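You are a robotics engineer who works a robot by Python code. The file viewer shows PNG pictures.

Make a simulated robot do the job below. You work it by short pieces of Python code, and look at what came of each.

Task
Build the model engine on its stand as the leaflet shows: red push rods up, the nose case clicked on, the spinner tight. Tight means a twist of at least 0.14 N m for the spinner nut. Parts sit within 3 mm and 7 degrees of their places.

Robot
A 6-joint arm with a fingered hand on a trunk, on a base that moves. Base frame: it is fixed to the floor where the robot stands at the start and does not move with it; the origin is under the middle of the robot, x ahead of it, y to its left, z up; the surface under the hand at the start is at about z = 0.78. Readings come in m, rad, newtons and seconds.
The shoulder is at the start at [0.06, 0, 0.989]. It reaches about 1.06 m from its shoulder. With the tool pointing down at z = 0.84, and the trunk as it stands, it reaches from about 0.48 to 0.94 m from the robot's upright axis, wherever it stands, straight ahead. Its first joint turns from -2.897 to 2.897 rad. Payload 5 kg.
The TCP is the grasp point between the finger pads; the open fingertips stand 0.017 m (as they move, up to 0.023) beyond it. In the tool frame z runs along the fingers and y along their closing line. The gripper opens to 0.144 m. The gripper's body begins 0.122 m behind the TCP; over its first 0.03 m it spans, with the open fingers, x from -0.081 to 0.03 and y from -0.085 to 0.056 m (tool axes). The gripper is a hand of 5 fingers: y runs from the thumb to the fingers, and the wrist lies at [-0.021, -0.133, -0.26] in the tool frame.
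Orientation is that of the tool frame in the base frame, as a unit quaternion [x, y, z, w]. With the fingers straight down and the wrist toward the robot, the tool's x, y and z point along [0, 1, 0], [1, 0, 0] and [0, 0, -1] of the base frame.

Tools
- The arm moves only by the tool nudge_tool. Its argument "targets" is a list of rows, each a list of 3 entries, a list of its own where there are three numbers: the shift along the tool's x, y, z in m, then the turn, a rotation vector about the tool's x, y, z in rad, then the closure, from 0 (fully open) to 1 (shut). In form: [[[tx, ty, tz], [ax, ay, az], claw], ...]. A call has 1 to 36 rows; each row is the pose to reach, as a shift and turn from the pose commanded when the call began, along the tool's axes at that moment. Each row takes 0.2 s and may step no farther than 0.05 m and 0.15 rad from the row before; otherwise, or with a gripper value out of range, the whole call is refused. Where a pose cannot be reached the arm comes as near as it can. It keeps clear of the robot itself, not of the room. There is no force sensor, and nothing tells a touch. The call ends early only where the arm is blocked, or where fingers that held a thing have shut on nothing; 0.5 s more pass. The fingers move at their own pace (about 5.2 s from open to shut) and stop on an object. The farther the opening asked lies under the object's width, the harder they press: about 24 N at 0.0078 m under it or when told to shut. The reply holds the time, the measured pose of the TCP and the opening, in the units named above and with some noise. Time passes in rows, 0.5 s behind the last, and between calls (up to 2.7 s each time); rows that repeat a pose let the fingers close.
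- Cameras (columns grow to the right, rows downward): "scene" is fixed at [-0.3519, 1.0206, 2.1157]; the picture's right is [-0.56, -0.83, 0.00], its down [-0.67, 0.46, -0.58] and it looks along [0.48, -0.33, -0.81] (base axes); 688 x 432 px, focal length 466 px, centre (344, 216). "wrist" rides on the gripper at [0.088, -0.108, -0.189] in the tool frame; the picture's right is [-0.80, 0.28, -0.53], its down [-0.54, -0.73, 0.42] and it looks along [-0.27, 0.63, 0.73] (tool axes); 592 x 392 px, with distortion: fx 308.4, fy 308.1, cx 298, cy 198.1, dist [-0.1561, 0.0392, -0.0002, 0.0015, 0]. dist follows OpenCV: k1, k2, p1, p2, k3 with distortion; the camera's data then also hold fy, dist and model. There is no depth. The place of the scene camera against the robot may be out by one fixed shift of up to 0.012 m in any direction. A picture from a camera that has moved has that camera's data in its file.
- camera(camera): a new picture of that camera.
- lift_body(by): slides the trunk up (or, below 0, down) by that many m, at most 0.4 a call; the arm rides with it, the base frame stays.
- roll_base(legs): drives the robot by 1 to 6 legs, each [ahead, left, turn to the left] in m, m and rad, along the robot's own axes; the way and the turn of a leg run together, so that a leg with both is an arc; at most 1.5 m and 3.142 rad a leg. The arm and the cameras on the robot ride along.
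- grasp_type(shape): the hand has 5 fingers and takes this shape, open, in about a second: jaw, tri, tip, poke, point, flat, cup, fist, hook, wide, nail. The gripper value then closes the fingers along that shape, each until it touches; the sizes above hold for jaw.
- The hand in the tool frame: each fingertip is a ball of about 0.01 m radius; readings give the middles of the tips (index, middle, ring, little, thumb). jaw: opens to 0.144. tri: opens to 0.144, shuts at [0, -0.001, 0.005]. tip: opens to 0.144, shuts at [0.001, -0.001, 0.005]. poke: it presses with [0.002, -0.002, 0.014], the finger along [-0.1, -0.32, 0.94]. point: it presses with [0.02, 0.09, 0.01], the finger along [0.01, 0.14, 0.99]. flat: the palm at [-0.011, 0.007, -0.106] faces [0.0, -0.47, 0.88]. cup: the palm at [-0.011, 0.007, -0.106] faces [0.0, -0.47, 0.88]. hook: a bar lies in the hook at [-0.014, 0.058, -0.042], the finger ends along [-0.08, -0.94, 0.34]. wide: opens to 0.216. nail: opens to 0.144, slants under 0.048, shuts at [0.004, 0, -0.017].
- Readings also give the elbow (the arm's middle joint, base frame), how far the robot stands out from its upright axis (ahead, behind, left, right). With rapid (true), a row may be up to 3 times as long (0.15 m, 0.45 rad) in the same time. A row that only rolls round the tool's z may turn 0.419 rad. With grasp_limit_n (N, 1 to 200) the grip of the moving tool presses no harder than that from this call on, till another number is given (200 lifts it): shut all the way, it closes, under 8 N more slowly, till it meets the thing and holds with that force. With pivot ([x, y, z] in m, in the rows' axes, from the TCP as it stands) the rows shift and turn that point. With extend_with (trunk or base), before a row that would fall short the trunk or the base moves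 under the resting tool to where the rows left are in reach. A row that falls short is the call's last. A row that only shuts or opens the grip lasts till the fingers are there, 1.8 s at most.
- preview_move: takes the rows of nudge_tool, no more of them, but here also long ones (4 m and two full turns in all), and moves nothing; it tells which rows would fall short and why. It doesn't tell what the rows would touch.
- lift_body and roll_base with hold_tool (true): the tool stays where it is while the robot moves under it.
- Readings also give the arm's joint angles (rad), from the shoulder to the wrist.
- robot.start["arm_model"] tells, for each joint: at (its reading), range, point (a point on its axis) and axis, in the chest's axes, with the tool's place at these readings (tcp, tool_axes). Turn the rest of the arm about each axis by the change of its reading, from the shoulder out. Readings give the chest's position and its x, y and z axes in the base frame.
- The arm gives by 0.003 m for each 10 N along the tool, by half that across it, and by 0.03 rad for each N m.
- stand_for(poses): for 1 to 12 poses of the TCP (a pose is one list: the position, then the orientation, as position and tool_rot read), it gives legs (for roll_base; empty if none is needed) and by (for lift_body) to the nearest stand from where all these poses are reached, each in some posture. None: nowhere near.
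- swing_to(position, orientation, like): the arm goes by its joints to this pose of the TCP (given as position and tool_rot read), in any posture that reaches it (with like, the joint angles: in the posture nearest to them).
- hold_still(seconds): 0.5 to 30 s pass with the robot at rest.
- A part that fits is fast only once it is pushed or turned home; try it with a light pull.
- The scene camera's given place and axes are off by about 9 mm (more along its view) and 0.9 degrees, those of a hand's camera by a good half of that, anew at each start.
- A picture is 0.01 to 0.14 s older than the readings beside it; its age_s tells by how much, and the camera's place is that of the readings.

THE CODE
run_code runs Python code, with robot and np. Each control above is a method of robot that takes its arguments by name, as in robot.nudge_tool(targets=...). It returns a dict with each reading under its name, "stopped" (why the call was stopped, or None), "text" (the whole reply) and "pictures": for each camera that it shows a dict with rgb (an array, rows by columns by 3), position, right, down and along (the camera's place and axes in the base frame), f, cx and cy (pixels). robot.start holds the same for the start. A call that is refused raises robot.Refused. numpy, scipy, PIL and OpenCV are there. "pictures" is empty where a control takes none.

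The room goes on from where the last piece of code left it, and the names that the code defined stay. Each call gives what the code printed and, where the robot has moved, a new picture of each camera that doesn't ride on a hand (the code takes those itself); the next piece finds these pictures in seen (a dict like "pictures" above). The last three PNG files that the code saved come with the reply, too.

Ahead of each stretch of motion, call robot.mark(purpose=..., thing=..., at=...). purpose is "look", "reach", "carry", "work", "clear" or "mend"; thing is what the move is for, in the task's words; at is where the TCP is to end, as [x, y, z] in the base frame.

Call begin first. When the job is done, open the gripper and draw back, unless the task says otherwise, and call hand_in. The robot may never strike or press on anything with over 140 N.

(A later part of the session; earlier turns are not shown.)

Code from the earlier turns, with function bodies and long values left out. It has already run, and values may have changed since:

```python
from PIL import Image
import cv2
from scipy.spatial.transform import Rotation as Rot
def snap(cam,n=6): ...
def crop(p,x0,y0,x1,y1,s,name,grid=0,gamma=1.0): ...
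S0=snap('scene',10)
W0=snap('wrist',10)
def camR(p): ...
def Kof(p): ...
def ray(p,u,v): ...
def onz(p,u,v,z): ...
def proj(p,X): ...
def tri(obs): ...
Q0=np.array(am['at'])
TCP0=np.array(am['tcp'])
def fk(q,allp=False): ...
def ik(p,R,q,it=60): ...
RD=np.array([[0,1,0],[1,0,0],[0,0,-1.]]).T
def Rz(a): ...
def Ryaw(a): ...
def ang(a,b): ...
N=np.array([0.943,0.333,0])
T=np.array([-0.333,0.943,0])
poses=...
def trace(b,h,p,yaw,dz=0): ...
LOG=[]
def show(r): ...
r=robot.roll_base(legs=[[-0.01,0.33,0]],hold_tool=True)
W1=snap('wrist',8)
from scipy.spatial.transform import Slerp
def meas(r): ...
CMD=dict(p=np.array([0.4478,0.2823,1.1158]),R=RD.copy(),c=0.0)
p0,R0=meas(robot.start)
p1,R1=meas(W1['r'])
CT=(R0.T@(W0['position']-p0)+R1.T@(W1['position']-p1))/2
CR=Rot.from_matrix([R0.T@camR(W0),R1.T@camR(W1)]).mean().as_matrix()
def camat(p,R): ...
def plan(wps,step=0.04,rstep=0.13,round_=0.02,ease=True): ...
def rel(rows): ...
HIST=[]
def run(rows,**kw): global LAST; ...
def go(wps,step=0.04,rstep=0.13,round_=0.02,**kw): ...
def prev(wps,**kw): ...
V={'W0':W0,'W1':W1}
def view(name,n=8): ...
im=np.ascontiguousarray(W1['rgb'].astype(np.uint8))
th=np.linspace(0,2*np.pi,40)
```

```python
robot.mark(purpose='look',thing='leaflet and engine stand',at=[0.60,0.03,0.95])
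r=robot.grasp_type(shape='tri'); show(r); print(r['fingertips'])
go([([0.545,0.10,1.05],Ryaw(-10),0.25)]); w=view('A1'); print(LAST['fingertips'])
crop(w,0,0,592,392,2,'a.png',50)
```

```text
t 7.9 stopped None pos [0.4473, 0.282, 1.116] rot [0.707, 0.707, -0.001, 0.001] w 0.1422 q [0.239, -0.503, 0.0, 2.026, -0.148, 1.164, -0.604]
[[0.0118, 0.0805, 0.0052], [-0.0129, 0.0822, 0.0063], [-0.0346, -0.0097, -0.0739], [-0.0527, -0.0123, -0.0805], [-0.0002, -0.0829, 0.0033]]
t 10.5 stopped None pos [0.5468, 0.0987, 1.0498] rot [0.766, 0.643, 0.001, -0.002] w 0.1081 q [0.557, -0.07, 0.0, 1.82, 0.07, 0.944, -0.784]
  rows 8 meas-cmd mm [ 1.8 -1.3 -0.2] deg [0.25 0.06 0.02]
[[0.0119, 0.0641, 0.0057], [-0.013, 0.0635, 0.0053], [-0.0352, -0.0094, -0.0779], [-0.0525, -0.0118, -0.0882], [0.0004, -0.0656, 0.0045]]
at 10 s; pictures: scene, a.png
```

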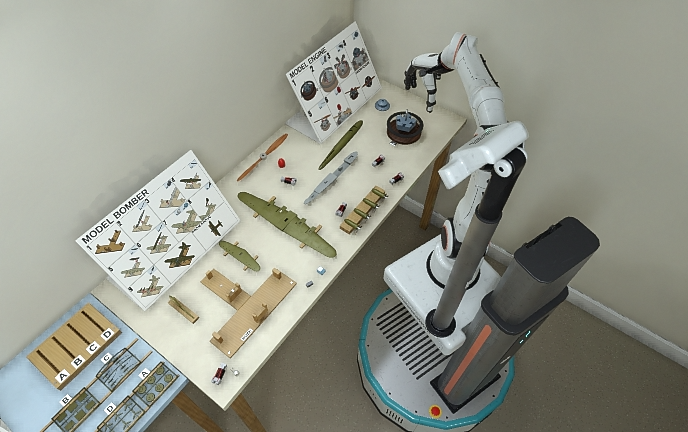

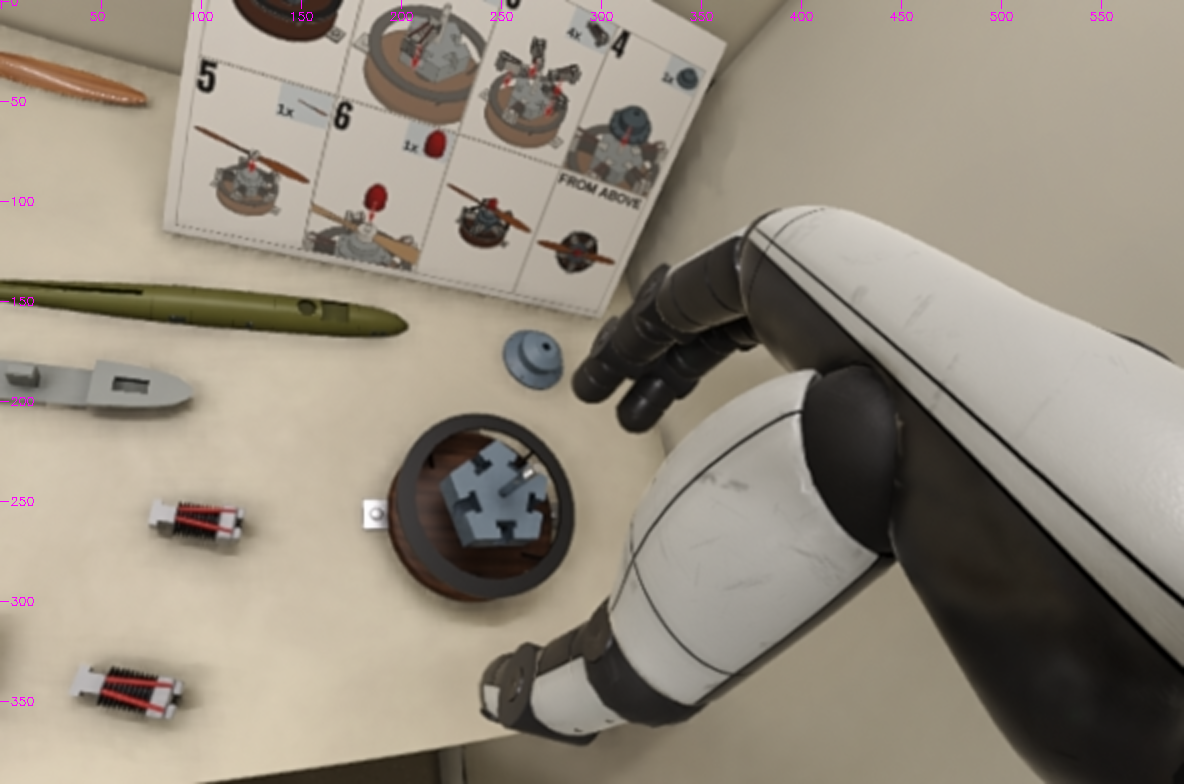

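```python
w=view('A1',16); S1=snap('scene',10)
crop(w,160,0,370,165,6,'a.png',20)
crop(w,175,160,300,305,7,'b.png',10,gamma=0.7)
crop(w,25,235,135,370,7,'c.png',10,gamma=0.7)
```

```text
at 10 s; pictures: a.png, b.png, c.png
```

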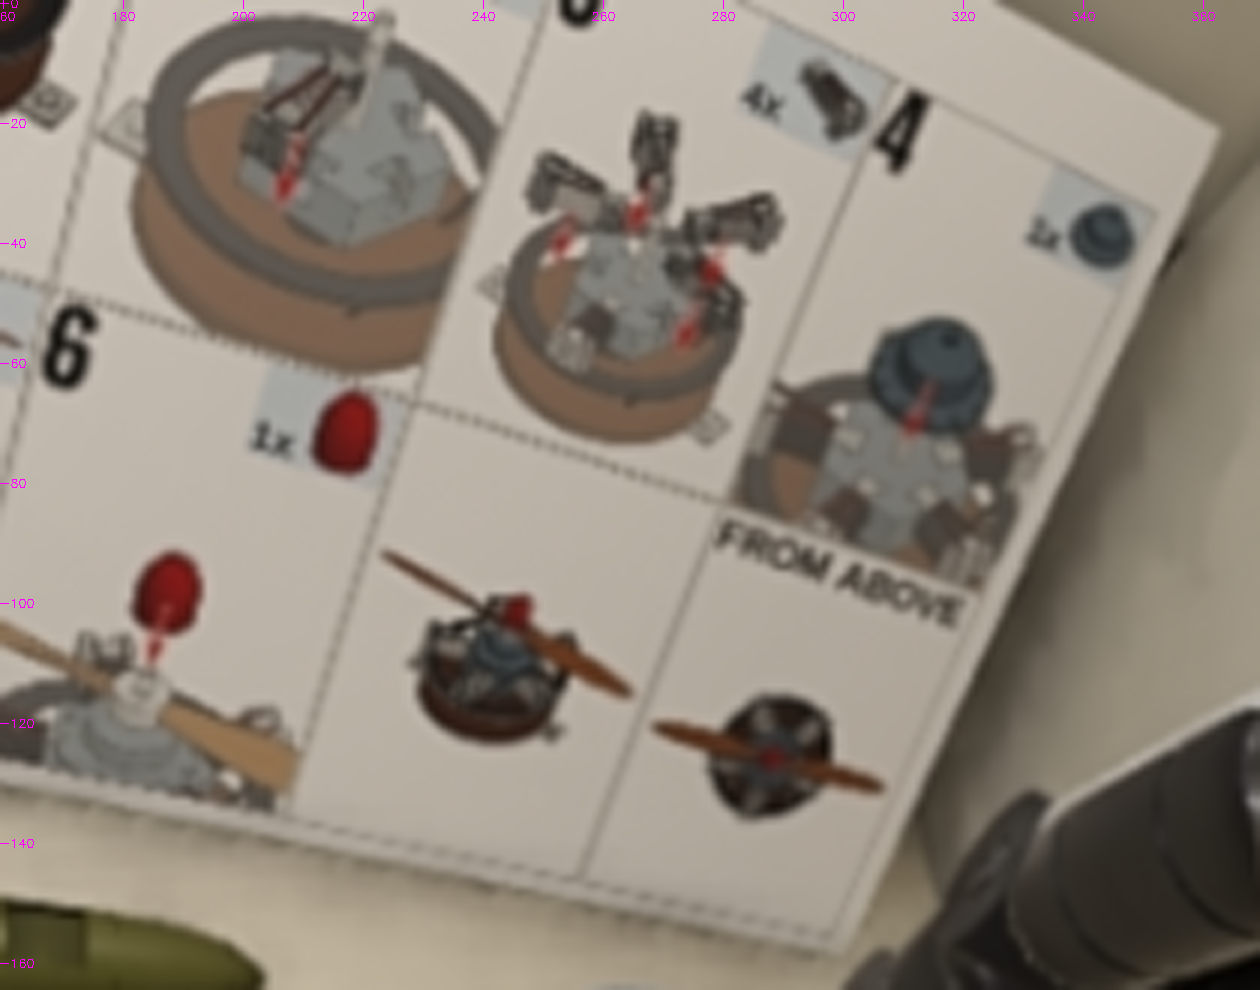

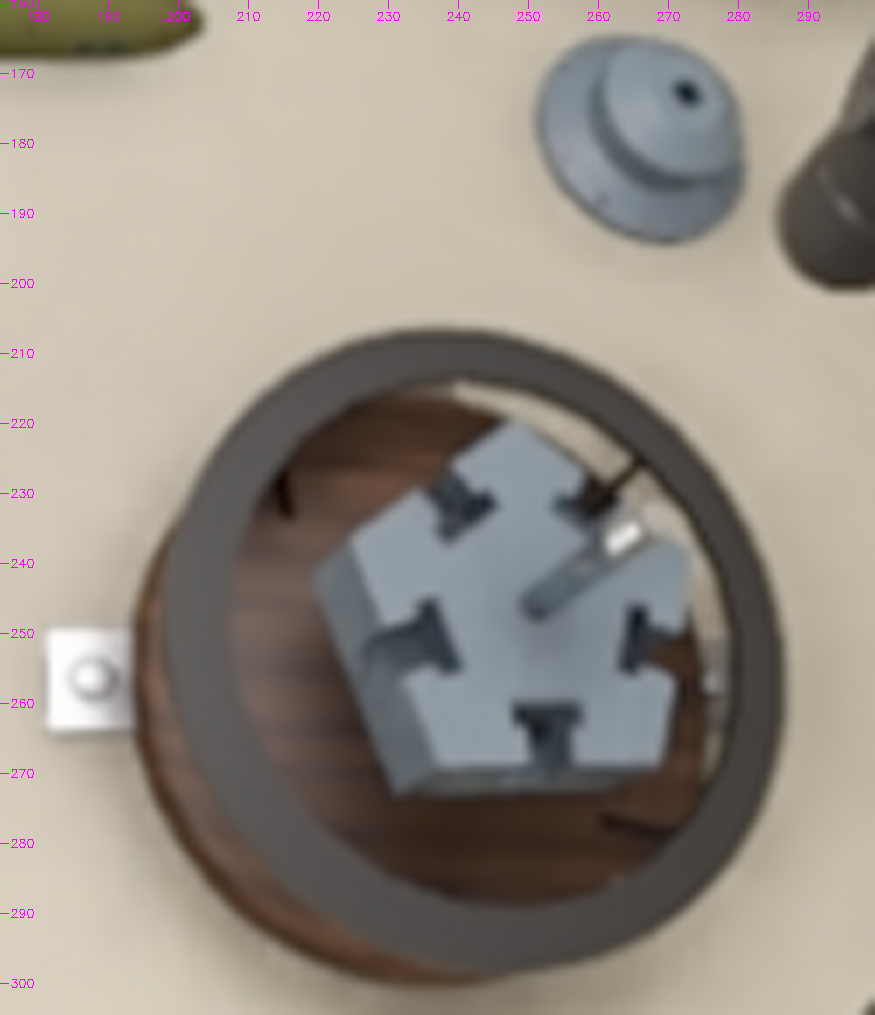

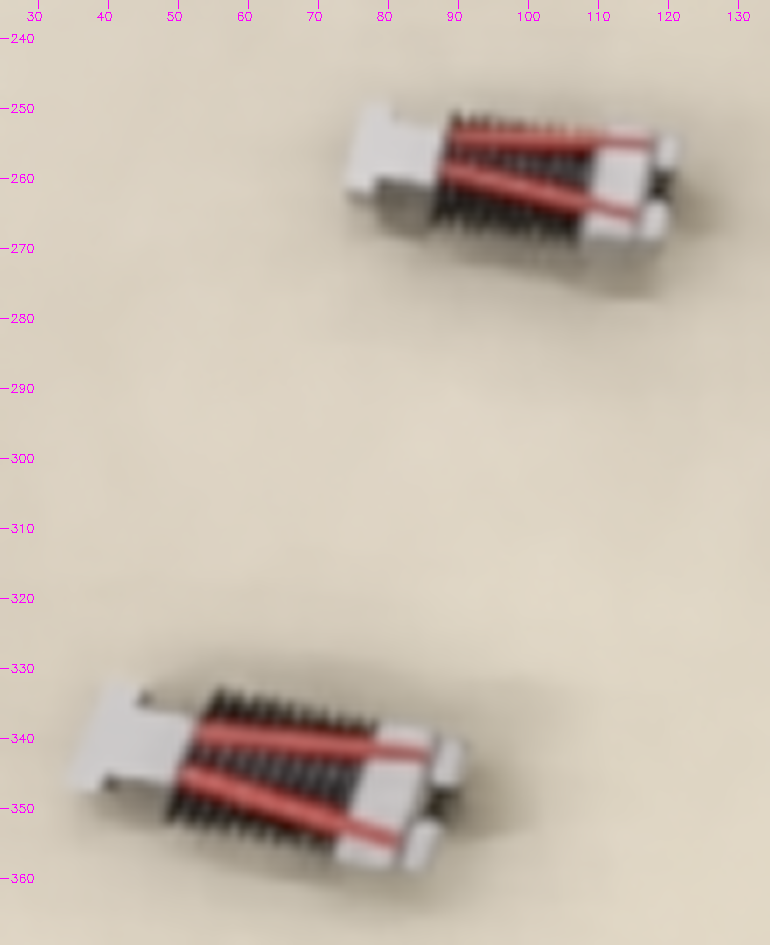

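```python
A1=V['A1']
crop(W1,185,240,305,340,9,'a.png',10,gamma=1)
crop(S1,370,92,430,152,15,'b.png',10,gamma=0.8)
print(tri([(A1,187.3,256.2),(W1,288,267.7)]))
print('c2 foot',tri([(A1,77,255.5),(W1,220,256.5)]))
print('c3 foot',tri([(A1,39,339.5),(W1,196.5,312.5)]))
print('nose top',tri([(A1,272,172.3),(S1,382.5,101.5)]))
pent=[(247.5,218.7),(273,237),(268,268.5),(236.5,268.5),(224,236.3)]
for z in(0.83,0.85):
    P=np.array([onz(A1,u,v,z) for u,v in pent]); c=P.mean(0); print(c,[ang(c,p) for p in P])
import os,time; print(os.cpu_count())
try:
    import numba; print('numba')
except Exception as e: print(e)
```

```text
(array([0.6223, 0.1392, 0.774 ]), [array([-0.1, -0.9]), array([-0. ,  0.7])])
c2 foot (array([0.5626, 0.2775, 0.7899]), [array([-0.1, -1.1]), array([-0.1,  0.8])])
c3 foot (array([0.4567, 0.2714, 0.7943]), [array([-0.1, -0.9]), array([0. , 0.7])])
nose top (array([0.7644, 0.072 , 0.8707]), [array([-0.1,  0.2]), array([-0. , -0.1])])
[0.6512 0.0629 0.83  ] [(np.float64(20.540303375680146), np.float64(0.04360524922059618)), (np.float64(-49.74066572317131), np.float64(0.044002947032640835)), (np.float64(-124.57299371082806), np.float64(0.044032049334837925)), (np.float64(164.3981975147466), np.float64(0.043626462523348356)), (np.float64(93.02862723354495), np.float64(0.04286292703922717))]
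[0.6416 0.0697 0.85  ] [(np.float64(20.540303375680143), np.float64(0.041467212975408764)), (np.float64(-49.74066572317148), np.float64(0.04184541101731146)), (np.float64(-124.57299371082809), np.float64(0.04187308638632907)), (np.float64(164.39819751474664), np.float64(0.04148738615544707)), (np.float64(93.02862723354512), np.float64(0.040761288057161615))]
2
No module named 'numba'
at 10 s; pictures: a.png, b.png
```

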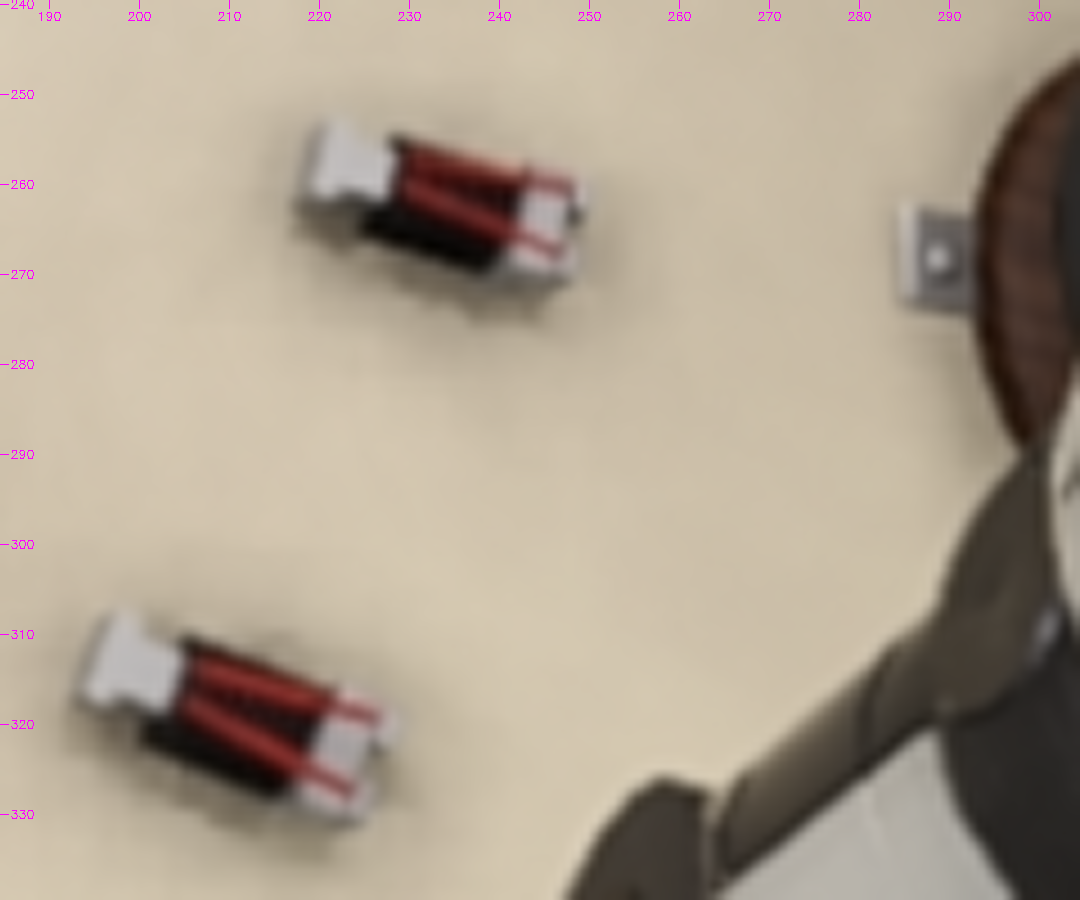

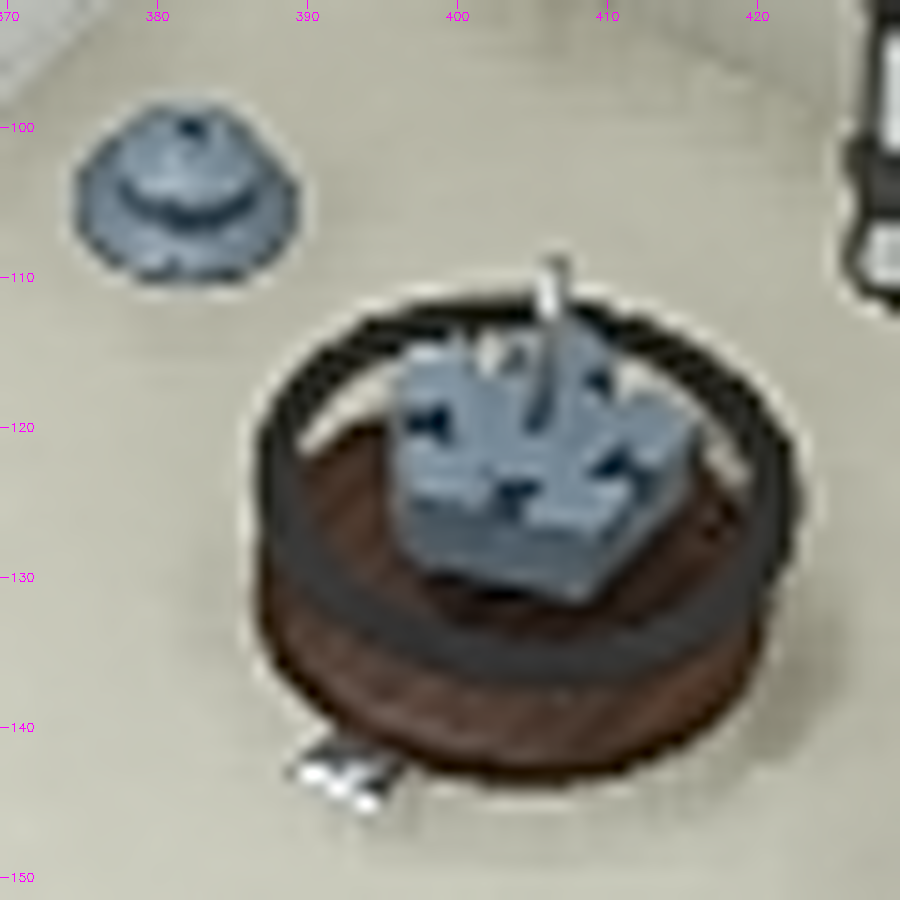

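```python
robot.mark(purpose='reach',thing='first cylinder',at=[0.571,0.248,0.79])
go([([0.571,0.246,0.905],Ryaw(16),0.6)],step=0.035); w=view('B1',12); print(LAST['fingertips'])
crop(w,0,0,592,392,2,'a.png',50)
```

```text
t 12.5 stopped None pos [0.5696, 0.2462, 0.9066] rot [0.602, 0.798, -0.002, -0.003] w 0.0566 q [0.33, 0.023, 0.0, 2.08, 0.482, 0.688, -1.255]
  rows 8 meas-cmd mm [-1.4  0.2  1.6] deg [ 0.02  0.41 -0.06]
[[0.0122, 0.0367, 0.006], [-0.0125, 0.0382, 0.005], [-0.035, -0.0104, -0.0798], [-0.0513, -0.0119, -0.0889], [0.0009, -0.0374, 0.0038]]
at 12 s; pictures: scene, a.png
```

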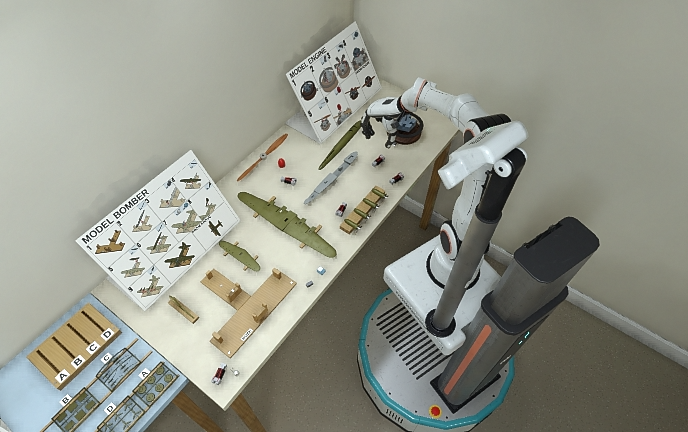

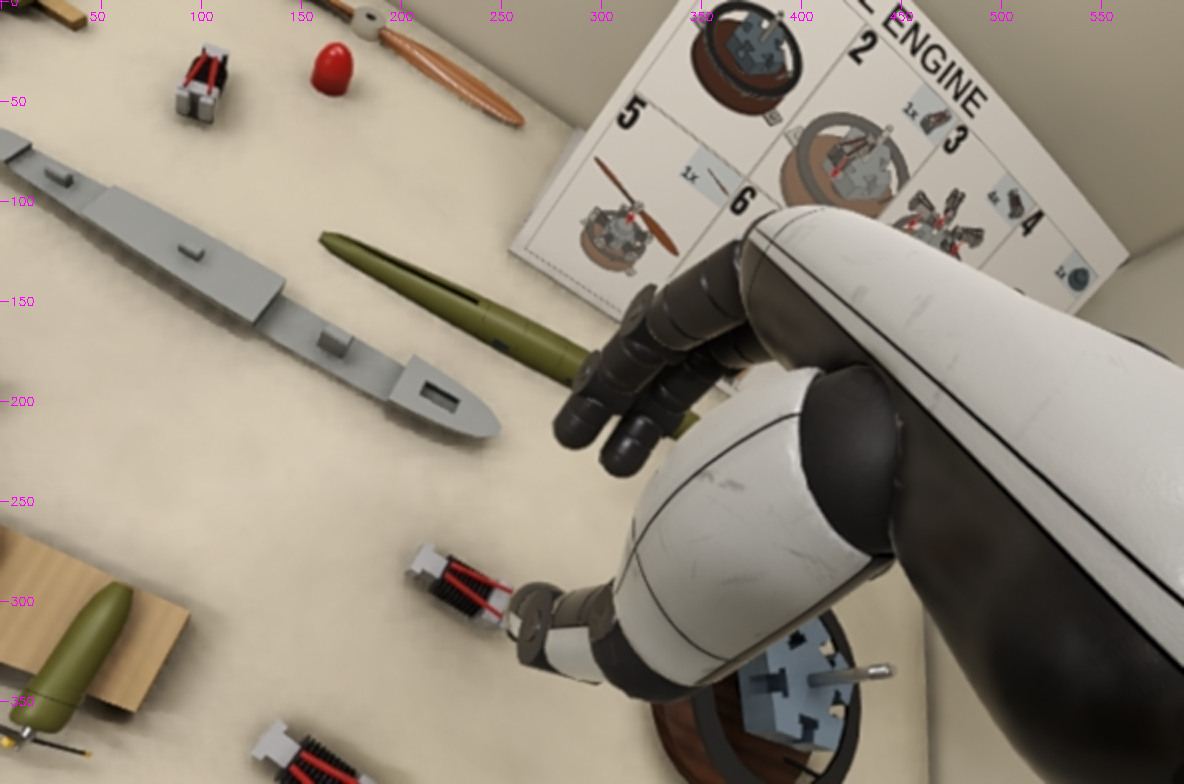

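```python
for k,w in V.items():
    p,R=meas(w['r']); print(k,R.T@(w['position']-p),np.degrees(Rot.from_matrix(CR.T@R.T@camR(w)).as_rotvec()))
B1=V['B1']
TC=dict(W0); TC.update(position=CT,right=CR[:,0],down=CR[:,1],along=CR[:,2])
def overlay(w,box,s,name,lines=[],pts=[],gamma=0.8,grid=10):
    x0,y0,x1,y1=box; c=crop(w,x0,y0,x1,y1,s,None,grid,gamma)
    for L,col in lines:
        cv2.polylines(c,[np.round(((np.array(L)-[x0,y0]+0.5)*s-0.5)*16).astype(np.int32)],False,col,1,cv2.LINE_AA,4)
    for P,col in pts:
        for q in np.atleast_2d(P): cv2.circle(c,tuple(np.round(((q-[x0,y0]+0.5)*s-0.5)).astype(int).tolist()),2,col,-1)
    if name: Image.fromarray(c).save(name)
    return c
def sph(cam,X,r,n=48):
    d=np.array(X)-cam['position']; D=np.linalg.norm(d); d/=D
    a=np.cross(d,[0.3,0.5,0.1]);a/=np.linalg.norm(a);b=np.cross(d,a); t=np.linspace(0,2*np.pi,n)
    return proj(cam,X+r*D/np.sqrt(D*D-r*r)*(np.outer(np.cos(t),a)+np.outer(np.sin(t),b)))
overlay(B1,(195,185,345,345),6,'a.png',[(sph(TC,B1['r']['fingertips'][i],0.01),(0,255,0)) for i in (0,1,4)],gamma=0.6)
crop(B1,320,290,460,392,8,'b.png',10,0.7)
```

```text
W0 [ 0.0856 -0.1076 -0.189 ] [ 0.0697 -0.0361 -0.032 ]
W1 [ 0.086  -0.1071 -0.1887] [-0.0697  0.0361  0.032 ]
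A1 [ 0.0863 -0.1083 -0.1876] [ 0.0445 -0.0113 -0.0208]
B1 [ 0.0866 -0.1081 -0.1879] [0.0598 0.1318 0.0687]
at 12 s; pictures: a.png, b.png
```

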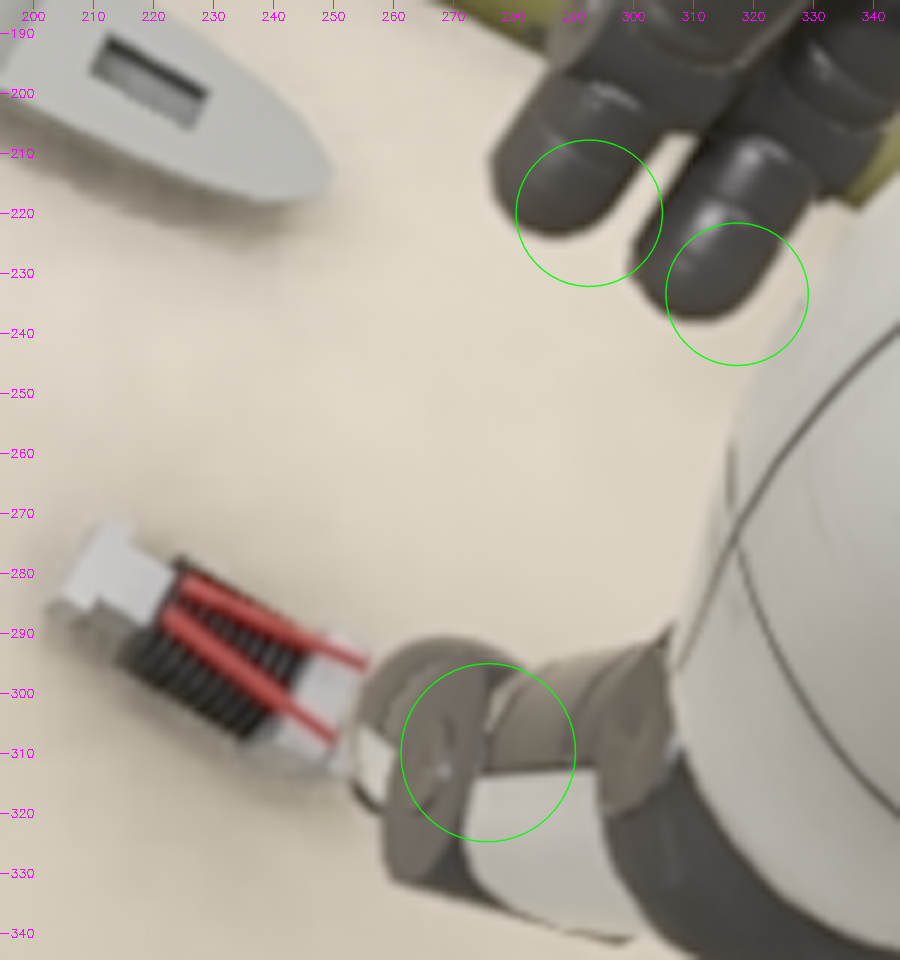

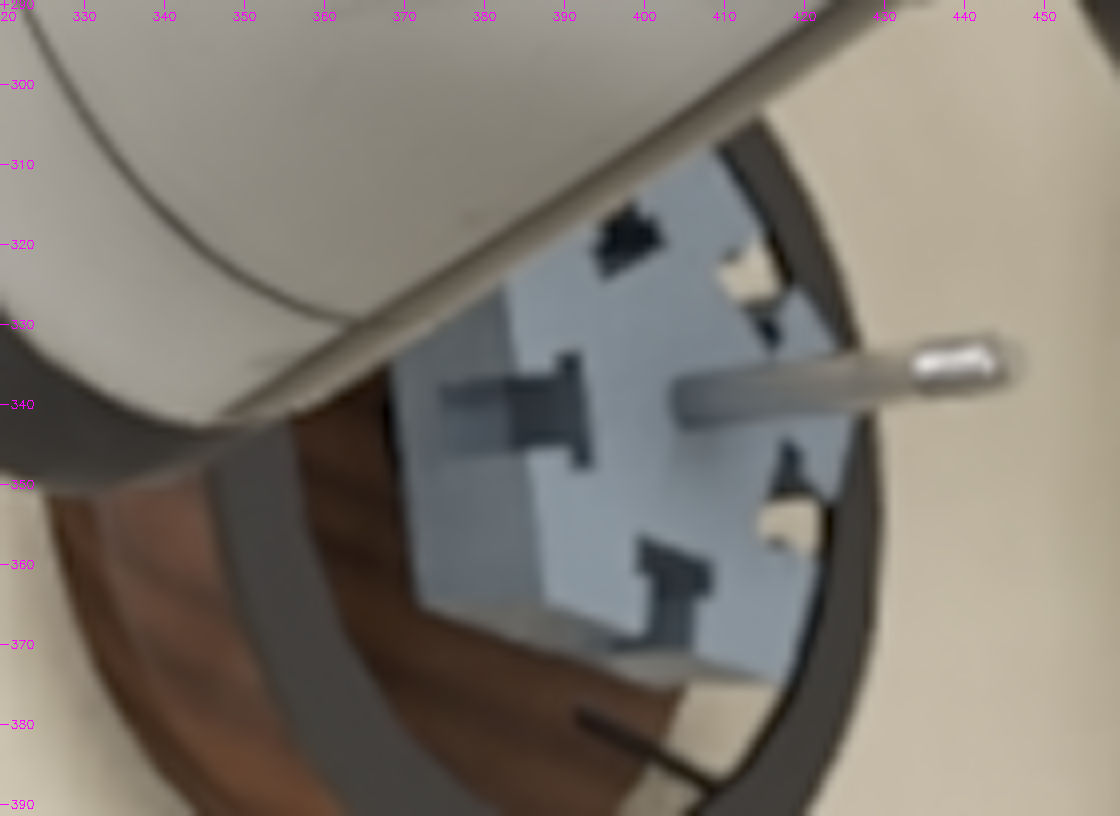

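```python
from scipy.optimize import least_squares
from scipy.ndimage import map_coordinates
CT=np.mean([meas(w['r'])[1].T@(w['position']-meas(w['r'])[0]) for w in V.values()],0)
CR=Rot.from_matrix([meas(w['r'])[1].T@camR(w) for w in V.values()]).mean().as_matrix()
def toolpose(w):
    R=Rot.from_matrix(camR(w)).as_matrix()@CR.T; return w['position']-R@CT,R
for k,w in V.items():
    if 'cmd' in w:
        p,R=toolpose(w); print(k,(p-w['cmd']['p'])*1000,np.degrees(Rot.from_matrix(R@w['cmd']['R'].T).as_rotvec()))
def lin(rgb): 
    x=rgb/255.; return np.where(x<0.04045,x/12.92,((x+0.055)/1.055)**2.4)
def fproj(c,w=W0):
    x=c[...,0]/c[...,2];y=c[...,1]/c[...,2];k1,k2,p1,p2,k3=W0['dist'];r2=x*x+y*y;f=1+k1*r2+k2*r2*r2
    return np.stack([308.4*(x*f+2*p1*x*y+p2*(r2+2*x*x))+298.0,308.1*(y*f+p1*(r2+2*y*y)+2*p2*x*y)+198.1],-1)
crop(B1,0,0,300,230,4,'a.png',20); crop(W1,40,30,310,240,4,'b.png',20); crop(A1,0,0,300,230,4,'c.png',20)
```

```text
W1 [ 0.0688 -0.3423  0.4219] [-0.019   0.0677  0.0127]
A1 [ 1.3743 -0.9159 -0.9751] [0.2666 0.0732 0.0734]
B1 [-1.6127  0.4314  1.4105] [ 0.0229  0.3114 -0.1274]
at 12 s; pictures: a.png, b.png, c.png
```

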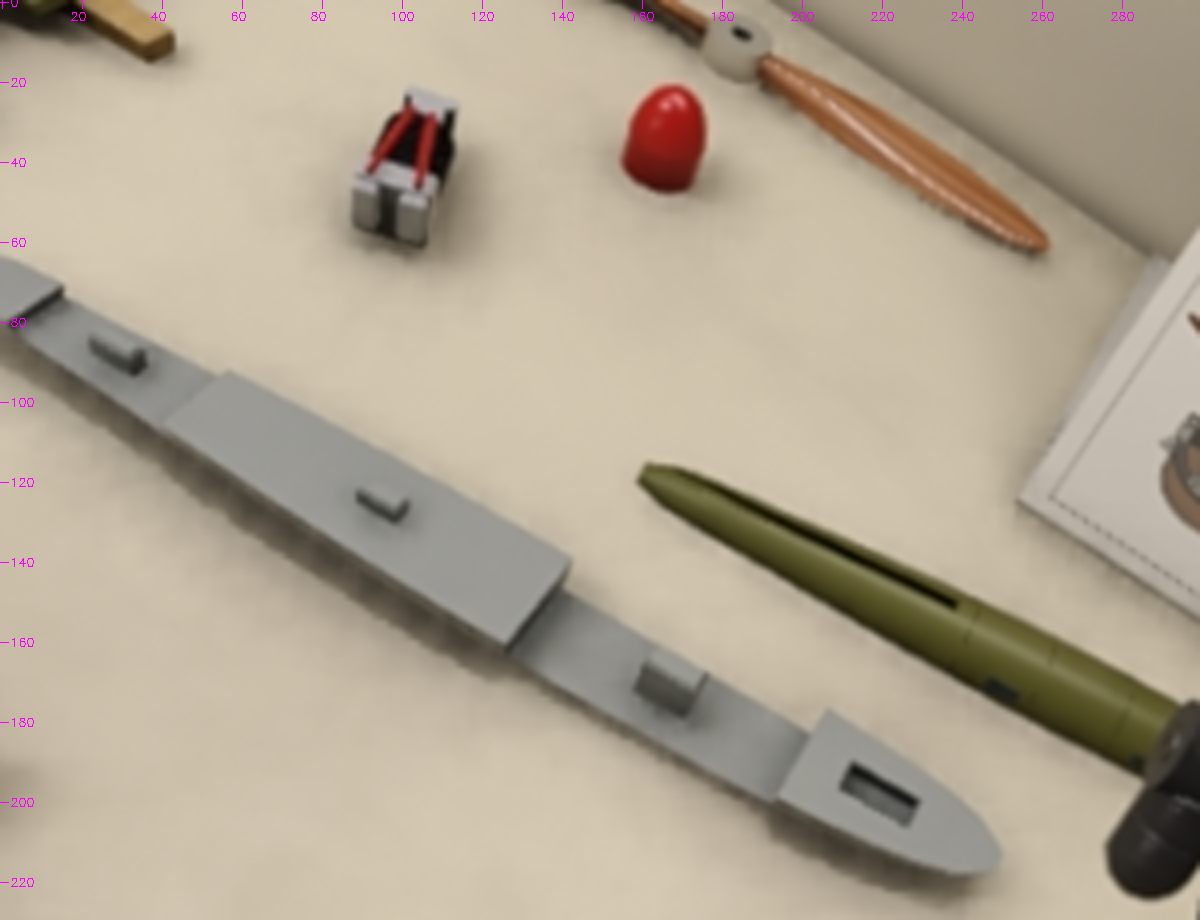

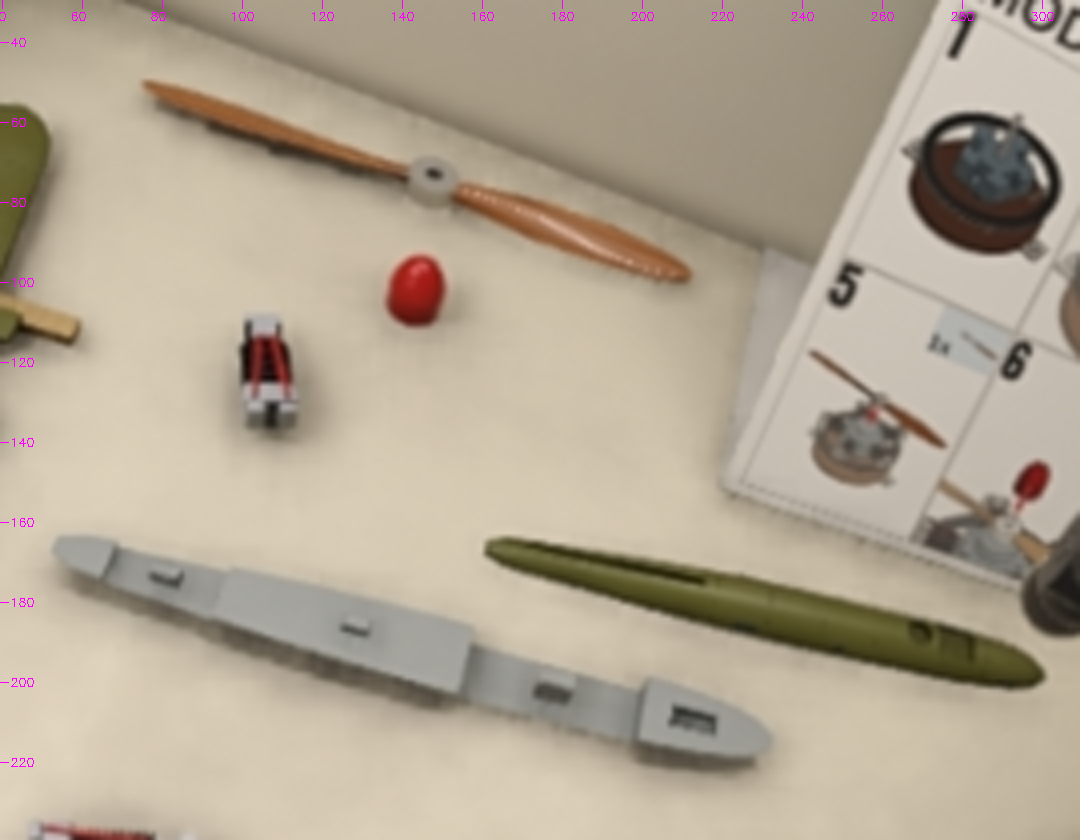

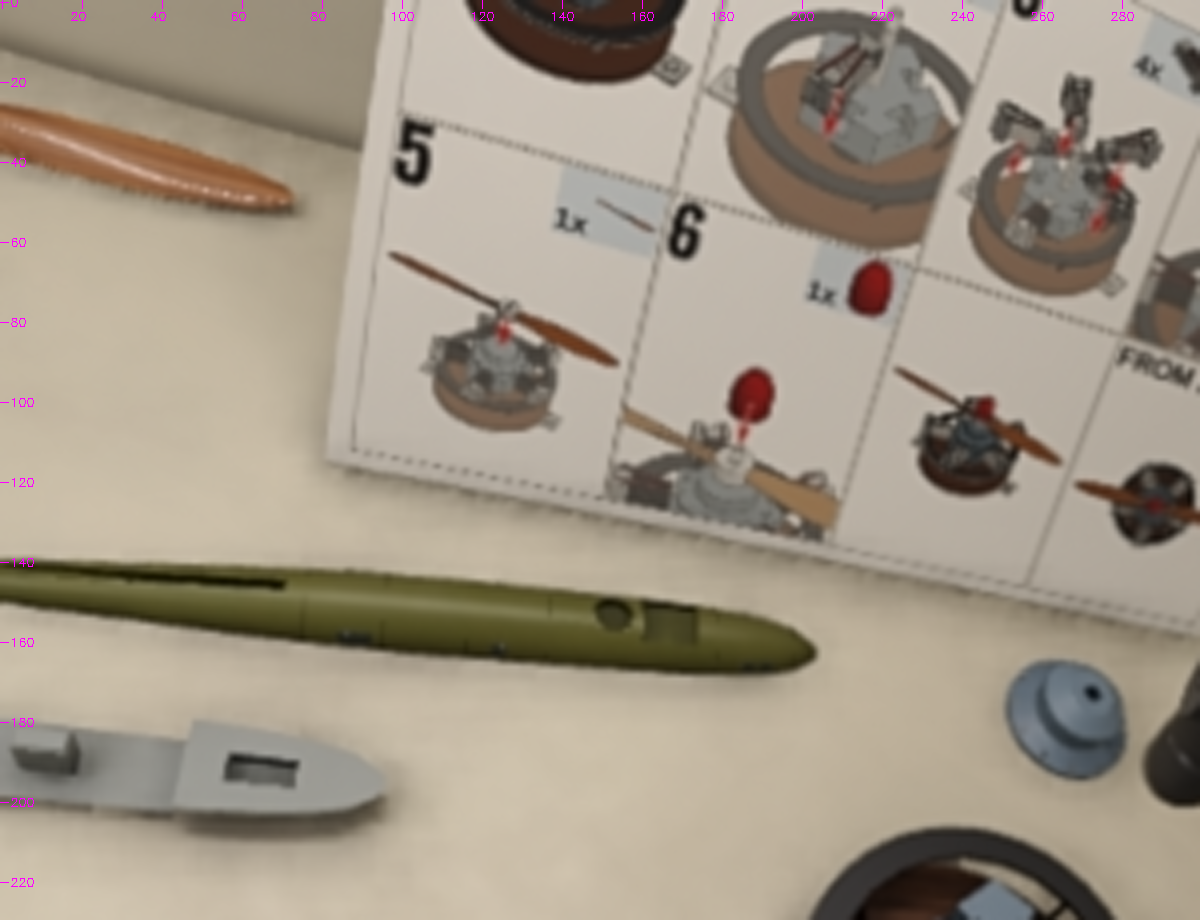

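```python
HE=np.zeros(6)   # hand-eye correction: shift (tool axes), rotation (tool axes)
DV={}            # per view correction of the tool pose
def tpose(k,dv=None):
    p,R=V[k].setdefault('tp',None) or V[k].__setitem__('tp',toolpose(V[k])) or V[k]['tp']
    d=DV.get(k,np.zeros(6)) if dv is None else dv
    return p+d[:3],cv2.Rodrigues(np.array(d[3:],float))[0]@R
def camfrom(p,R,he=None):
    he=HE if he is None else he
    M=R@cv2.Rodrigues(np.array(he[3:],float))[0]@CR
    return dict(position=p+R@(CT+he[:3]),right=M[:,0],down=M[:,1],along=M[:,2],M=M,f=308.4,fy=308.1,cx=298.0,cy=198.1,dist=W0['dist'])
def cam(k,he=None,dv=None):
    c=camfrom(*tpose(k,dv),he); c['rgb']=V[k]['rgb']; return c
def pj(c,X): return fproj((np.asarray(X,float)-c['position'])@c['M'])
def gray(k):
    if 'g' not in V[k]: V[k]['g']=lin(V[k]['rgb']).astype(np.float32)
    return V[k]['g']
def patch(k,X,n,res,h):
    a=np.cross(n,[0.1,1,0.05]);a/=np.linalg.norm(a);b=np.cross(n,a)
    g=np.arange(-h,h+1)*res; G=X+g[None,:,None]*a+g[:,None,None]*b
    c=cam(k)
    if ((X-c['position'])@c['along'])<0.55*np.linalg.norm(X-c['position']): return None,a,b
    uv=pj(c,G).astype(np.float32)
    if uv[...,0].min()<0 or uv[...,1].min()<0 or uv[...,0].max()>591 or uv[...,1].max()>391: return None,a,b
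    return cv2.remap(gray(k),uv[...,0],uv[...,1],cv2.INTER_CUBIC),a,b
F={}
def match(f,k,sr=16,thr=0.9):
    c=cam(f['ref']); r=ray(c,*f['obs'][f['ref']]); X=c['position']+r*((f['X']-c['position'])@f['n'])/(r@f['n'])
    res=f['size']/14
    t,a,b=patch(f['ref'],X,f['n'],res,14); s,_,_=patch(k,X,f['n'],res,14+sr)
    if t is None or s is None: return None
    m=cv2.matchTemplate(s,t,cv2.TM_CCOEFF_NORMED); j,i=np.unravel_index(m.argmax(),m.shape)
    if m.max()<thr or min(i,j)==0 or max(i,j)==2*sr: return None
    g=np.array([m[j,i+1]-m[j,i-1],m[j+1,i]-m[j-1,i]])/2; xy=(m[j+1,i+1]-m[j+1,i-1]-m[j-1,i+1]+m[j-1,i-1])/4
    H=np.array([[m[j,i+1]-2*m[j,i]+m[j,i-1],xy],[xy,m[j+1,i]-2*m[j,i]+m[j-1,i]]]); ev=np.linalg.eigvalsh(-H)
    if ev[0]<0.08*ev[1]: return None
    d=-np.linalg.solve(H,g)
    return pj(cam(k),X+((i+d[0]-sr)*a+(j+d[1]-sr)*b)*res)
def addf(name,obs,n=(0,0,1),size=0.008,auto=True):
    obs={k:np.array(v,float) for k,v in obs.items()}
    X,e=tri([(cam(k),*uv) for k,uv in obs.items()])
    F[name]=dict(X=X,n=np.array(n,float),size=size,obs=obs,ref=list(obs)[0],auto=auto); return X,e
L=[tri([(A1,102.5,37.5),(W1,250.5,100.5),(B1,315.5,55.5)]),tri([(A1,170.5,57),(W1,293,119.5),(B1,371,100)]),tri([(A1,309.5,22),(B1,515.5,110.5)]),tri([(W1,324,62),(B1,431,23)])]
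print(L); LP=np.array([l[0] for l in L]); Lc=LP.mean(0); Ln=np.linalg.svd(LP-Lc)[2][2]; Ln*=np.sign(Ln[2]); print(Ln)
def leaf(k,poly,nmax=40):
    m=np.zeros((392,592),np.uint8); cv2.fillPoly(m,[np.array(poly,np.int32)],1)
    for i,uv in enumerate(cv2.goodFeaturesToTrack(gray(k).mean(2),nmax,0.02,14,mask=m,blockSize=7)[:,0]):
        c=cam(k); r=ray(c,*uv); X=c['position']+r*((Lc-c['position'])@Ln)/(r@Ln)
        F['L%s_%d'%(k,i)]=dict(X=X,n=Ln,size=0.013,obs={k:uv.astype(float)},ref=k,auto=True)
leaf('A1',[(98,8),(320,8),(355,28),(297,150),(88,110)],50); leaf('B1',[(345,8),(470,8),(550,130),(530,145),(410,92),(365,110),(320,135),(268,120)],25)
print(addf('gh',dict(B1=(219,197.5),A1=(64.5,191.5),W1=(212.5,209.5)),size=0.014))
print(addf('gc1',dict(B1=(141.5,139),W1=(157.3,186.3))),addf('gc2',dict(B1=(125.5,160.5),W1=(153.5,202.5))))
print(addf('hub',dict(B1=(185,7.5),W1=(147.7,72.7)),size=0.007),addf('gs',dict(B1=(238.5,150.3),A1=(70,145.2),W1=(215.3,174.3))))
print(addf('screw',dict(A1=(187.3,256.2),W1=(288.6,268)),auto=False))
print(addf('c2r',dict(B1=(223,283.5),A1=(88.2,256.4),W1=(229.3,258.3)),size=0.007),addf('c2h',dict(B1=(242.3,297.3),A1=(109,259),W1=(242.5,262)),size=0.007))
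print(addf('c3r',dict(A1=(51.3,342),W1=(205,315.5),B1=(151,376.5)),size=0.007),addf('c3h',dict(A1=(76.3,347.3),W1=(220.3,321)),size=0.007))
print(addf('s128',dict(B1=(390.5,340.5),A1=(237,250.3)),size=0.009),addf('s200',dict(B1=(403.7,360.5),A1=(252.5,261.6)),size=0.009),addf('v164',dict(B1=(387.3,364.2),A1=(236.8,268.7)),size=0.006))
print(addf('blk',dict(B1=(94,306.5),W1=(167,285.7))))
def matchall(keys,sr=16,thr=0.9):
    for n,f in F.items():
        if not f['auto']: continue
        for k in keys:
            if k==f['ref'] or k in f.get('skip',()): continue
            m=match(f,k,sr,thr)
            if m is not None: f['obs'][k]=m
matchall(['W0','W1','A1','B1'])
TIPS=[]
def ba(sp=0.0005,sr=0.002,verbose=True,tipsig=1.5):
    global HE
    fs=[f for f in F.values() if len(f['obs'])>1]; ks=sorted({k for f in fs for k in f['obs']})
    idx={k:[i for i,f in enumerate(fs) if k in f['obs']] for k in ks}; uv={k:np.array([fs[i]['obs'][k] for i in idx[k]]) for k in ks}
    x0=np.r_[HE,np.concatenate([DV.get(k,np.zeros(6)) for k in ks]),np.concatenate([f['X'] for f in fs])]; o=6+6*len(ks)
    def res(x,raw=False):
        X=x[o:].reshape(-1,3); out=[x[:3]/0.003,x[3:6]/0.005]; E={}
        for j,k in enumerate(ks):
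            d=x[6+6*j:12+6*j]; e=pj(cam(k,x[:6],d),X[idx[k]])-uv[k]; E[k]=e
            e=e/0.2; out+=[d[:3]/sp,d[3:]/sr,(e/(1+(e**2).sum(1,keepdims=True)/4)**0.35).ravel()]
        tc=camfrom(np.zeros(3),np.eye(3),x[:6])
        for P,q in TIPS: out.append((pj(tc,P)-q)/tipsig)
        return E if raw else np.concatenate(out)
    s=least_squares(res,x0,x_scale=1e-3,method='trf',max_nfev=25); x=s.x; HE=x[:6]
    for j,k in enumerate(ks): DV[k]=x[6+6*j:12+6*j]
    for i,f in enumerate(fs): f['X']=x[o+3*i:o+3*i+3]
    C=np.linalg.inv(s.jac.T@s.jac+1e-3*np.eye(len(x))); E=res(x,True)
    print('HE mm',HE[:3]*1000,'deg',np.degrees(HE[3:]),'sd',np.sqrt(np.diag(C))[:6]*1000)
    if verbose:
        for k in ks: print(k,len(idx[k]),'med err',np.round(np.median(np.linalg.norm(E[k],axis=1)),2),'dv',np.round(DV[k][:3]*1000,2),np.round(np.degrees(DV[k][3:]),3))
ba(); matchall(['W0','W1','A1','B1'],6); ba()
for n,f in F.items():
    if n[0]!='L': print(n,f['X'],{k:np.round(pj(cam(k),f['X'])-uv,1).tolist() for k,uv in f['obs'].items()})
TC=camfrom(np.zeros(3),np.eye(3))
overlay(B1,(195,185,345,345),6,'a.png',[(sph(TC,B1['r']['fingertips'][i],0.01),(0,255,0)) for i in (0,1,4)],gamma=0.6);
```

```text
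[(array([0.8345, 0.3887, 0.8916]), [array([ 0.1, -0.9]), array([-0.3,  0.5]), array([0.1, 0.2])]), (array([0.8697, 0.2932, 0.8896]), [array([ 0.4, -0.4]), array([-0.1,  0.5]), array([-0.2, -0.5])]), (array([0.9902, 0.1245, 1.008 ]), [array([-0.1, -0.3]), array([-0. ,  0.3])]), (array([0.9374, 0.3147, 1.0046]), [array([-0.1,  0. ]), array([0.1, 0. ])])]
[-0.8106 -0.2347  0.5365]
(array([0.6358, 0.3325, 0.7903]), [array([ 1.4, -0.5]), array([-0.1, -0.1]), array([-0.7,  0.6])])
(array([0.6117, 0.4371, 0.7963]), [array([ 1.3, -1. ]), array([-0.6,  0.8])]) (array([0.5811, 0.4253, 0.7961]), [array([ 1.4, -1.4]), array([-0.6,  1. ])])
(array([0.8279, 0.6059, 0.7949]), [array([ 0.8, -0.2]), array([-0.5,  0.3])]) (array([0.7068, 0.3637, 0.7899]), [array([ 1. , -0.4]), array([ 0.1, -0.6]), array([-0.8,  0.9])])
(array([0.6205, 0.1396, 0.7782]), [array([-0.1, -0.7]), array([0. , 0.5])])
(array([0.5639, 0.2634, 0.7976]), [array([ 2. , -0.9]), array([-0.4, -0.5]), array([-0.8,  1.2])]) (array([0.5702, 0.2385, 0.7959]), [array([ 3.2, -2. ]), array([-0.5, -0.1]), array([-1.2,  1.6])])
(array([0.4576, 0.2578, 0.7992]), [array([-0.2, -0.8]), array([0.1, 0.6]), array([ 0. , -0.1])]) (array([0.4601, 0.231 , 0.8007]), [array([-0.3, -1.4]), array([0.1, 1. ])])
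(array([0.6315, 0.0828, 0.8372]), [array([ 0.2, -1. ]), array([0.1, 0.8])]) (array([0.6229, 0.0565, 0.8392]), [array([ 0.2, -0.9]), array([0.1, 0.7])]) (array([0.6047, 0.0765, 0.8387]), [array([ 0.2, -1. ]), array([0. , 0.8])])
(array([0.4672, 0.3326, 0.8085]), [array([ 0.2, -3.4]), array([0.5, 1.7])])
HE mm [-4.3164 -1.2103 -0.0387] deg [ 0.4671 -0.0484  0.3047] sd [1.9381 1.7911 2.9997 2.8949 2.6633 3.2661]
A1 50 med err 0.04 dv [-0.03  0.21  0.06] [-0.013 -0.089 -0.006]
B1 56 med err 0.04 dv [ 0.4   0.06 -0.03] [0.014 0.055 0.014]
W0 54 med err 0.05 dv [-0.22 -0.16 -0.02] [-0.028  0.08  -0.09 ]
W1 59 med err 0.05 dv [-0.14 -0.12 -0.  ] [0.01  0.031 0.047]
HE mm [-4.3202 -1.2022 -0.0395] deg [ 0.4659 -0.0481  0.3061] sd [1.9355 1.7873 2.9997 2.8896 2.6575 3.2643]
A1 52 med err 0.04 dv [-0.03  0.21  0.05] [-0.016 -0.092 -0.007]
B1 56 med err 0.03 dv [ 0.4   0.07 -0.03] [0.011 0.056 0.014]
W0 55 med err 0.05 dv [-0.22 -0.16 -0.02] [-0.025  0.08  -0.089]
W1 59 med err 0.04 dv [-0.14 -0.11 -0.  ] [0.012 0.031 0.047]
gh [0.6285 0.3261 0.7946] {'B1': [-0.0, 0.0], 'A1': [-0.0, 0.1], 'W1': [-0.0, -0.1], 'W0': [0.0, -0.0]}
gc1 [0.6085 0.4308 0.7942] {'B1': [-0.1, 0.1], 'W1': [0.1, -0.0], 'W0': [0.1, -0.2]}
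gc2 [0.5783 0.4192 0.7936] {'B1': [0.1, -0.1], 'W1': [-0.1, 0.1], 'W0': [-0.1, 0.2]}
hub [0.8257 0.5984 0.7909] {'B1': [0.0, -0.0], 'W1': [0.1, -0.1], 'W0': [-0.1, 0.1]}
gs [0.6988 0.3564 0.7931] {'B1': [-0.1, -0.2], 'A1': [0.1, -0.0], 'W1': [0.1, 0.4]}
screw [0.6135 0.1347 0.7781] {'A1': [-0.0, -0.0], 'W1': [0.0, 0.0]}
c2r [0.5594 0.2583 0.7971] {'B1': [0.0, 0.2], 'A1': [-0.0, -0.0], 'W1': [-0.0, -0.1], 'W0': [-0.1, -0.1]}
c2h [0.5621 0.2349 0.8   ] {'B1': [0.0, -0.0], 'A1': [-0.0, -0.1], 'W1': [0.0, 0.1], 'W0': [-0.0, 0.1]}
c3r [0.452  0.2538 0.7974] {'A1': [0.0, -0.0], 'W1': [-0.0, 0.0], 'B1': [-4.5, 2.1], 'W0': [0.0, -0.1]}
c3h [0.4538 0.2264 0.8014] {'A1': [-0.0, -0.1], 'W1': [-0.0, 0.1], 'W0': [0.1, 0.1]}
s128 [0.6232 0.0816 0.8426] {'B1': [0.0, -0.0], 'A1': [0.0, 0.0]}
s200 [0.6165 0.0537 0.8422] {'B1': [0.0, -0.1], 'A1': [0.0, 0.1]}
v164 [0.5983 0.0739 0.8423] {'B1': [0.0, -0.0], 'A1': [0.0, 0.0]}
blk [0.4645 0.3265 0.7962] {'B1': [-0.0, -0.0], 'W1': [0.4, 1.5]}
at 12 s; pictures: a.png
```

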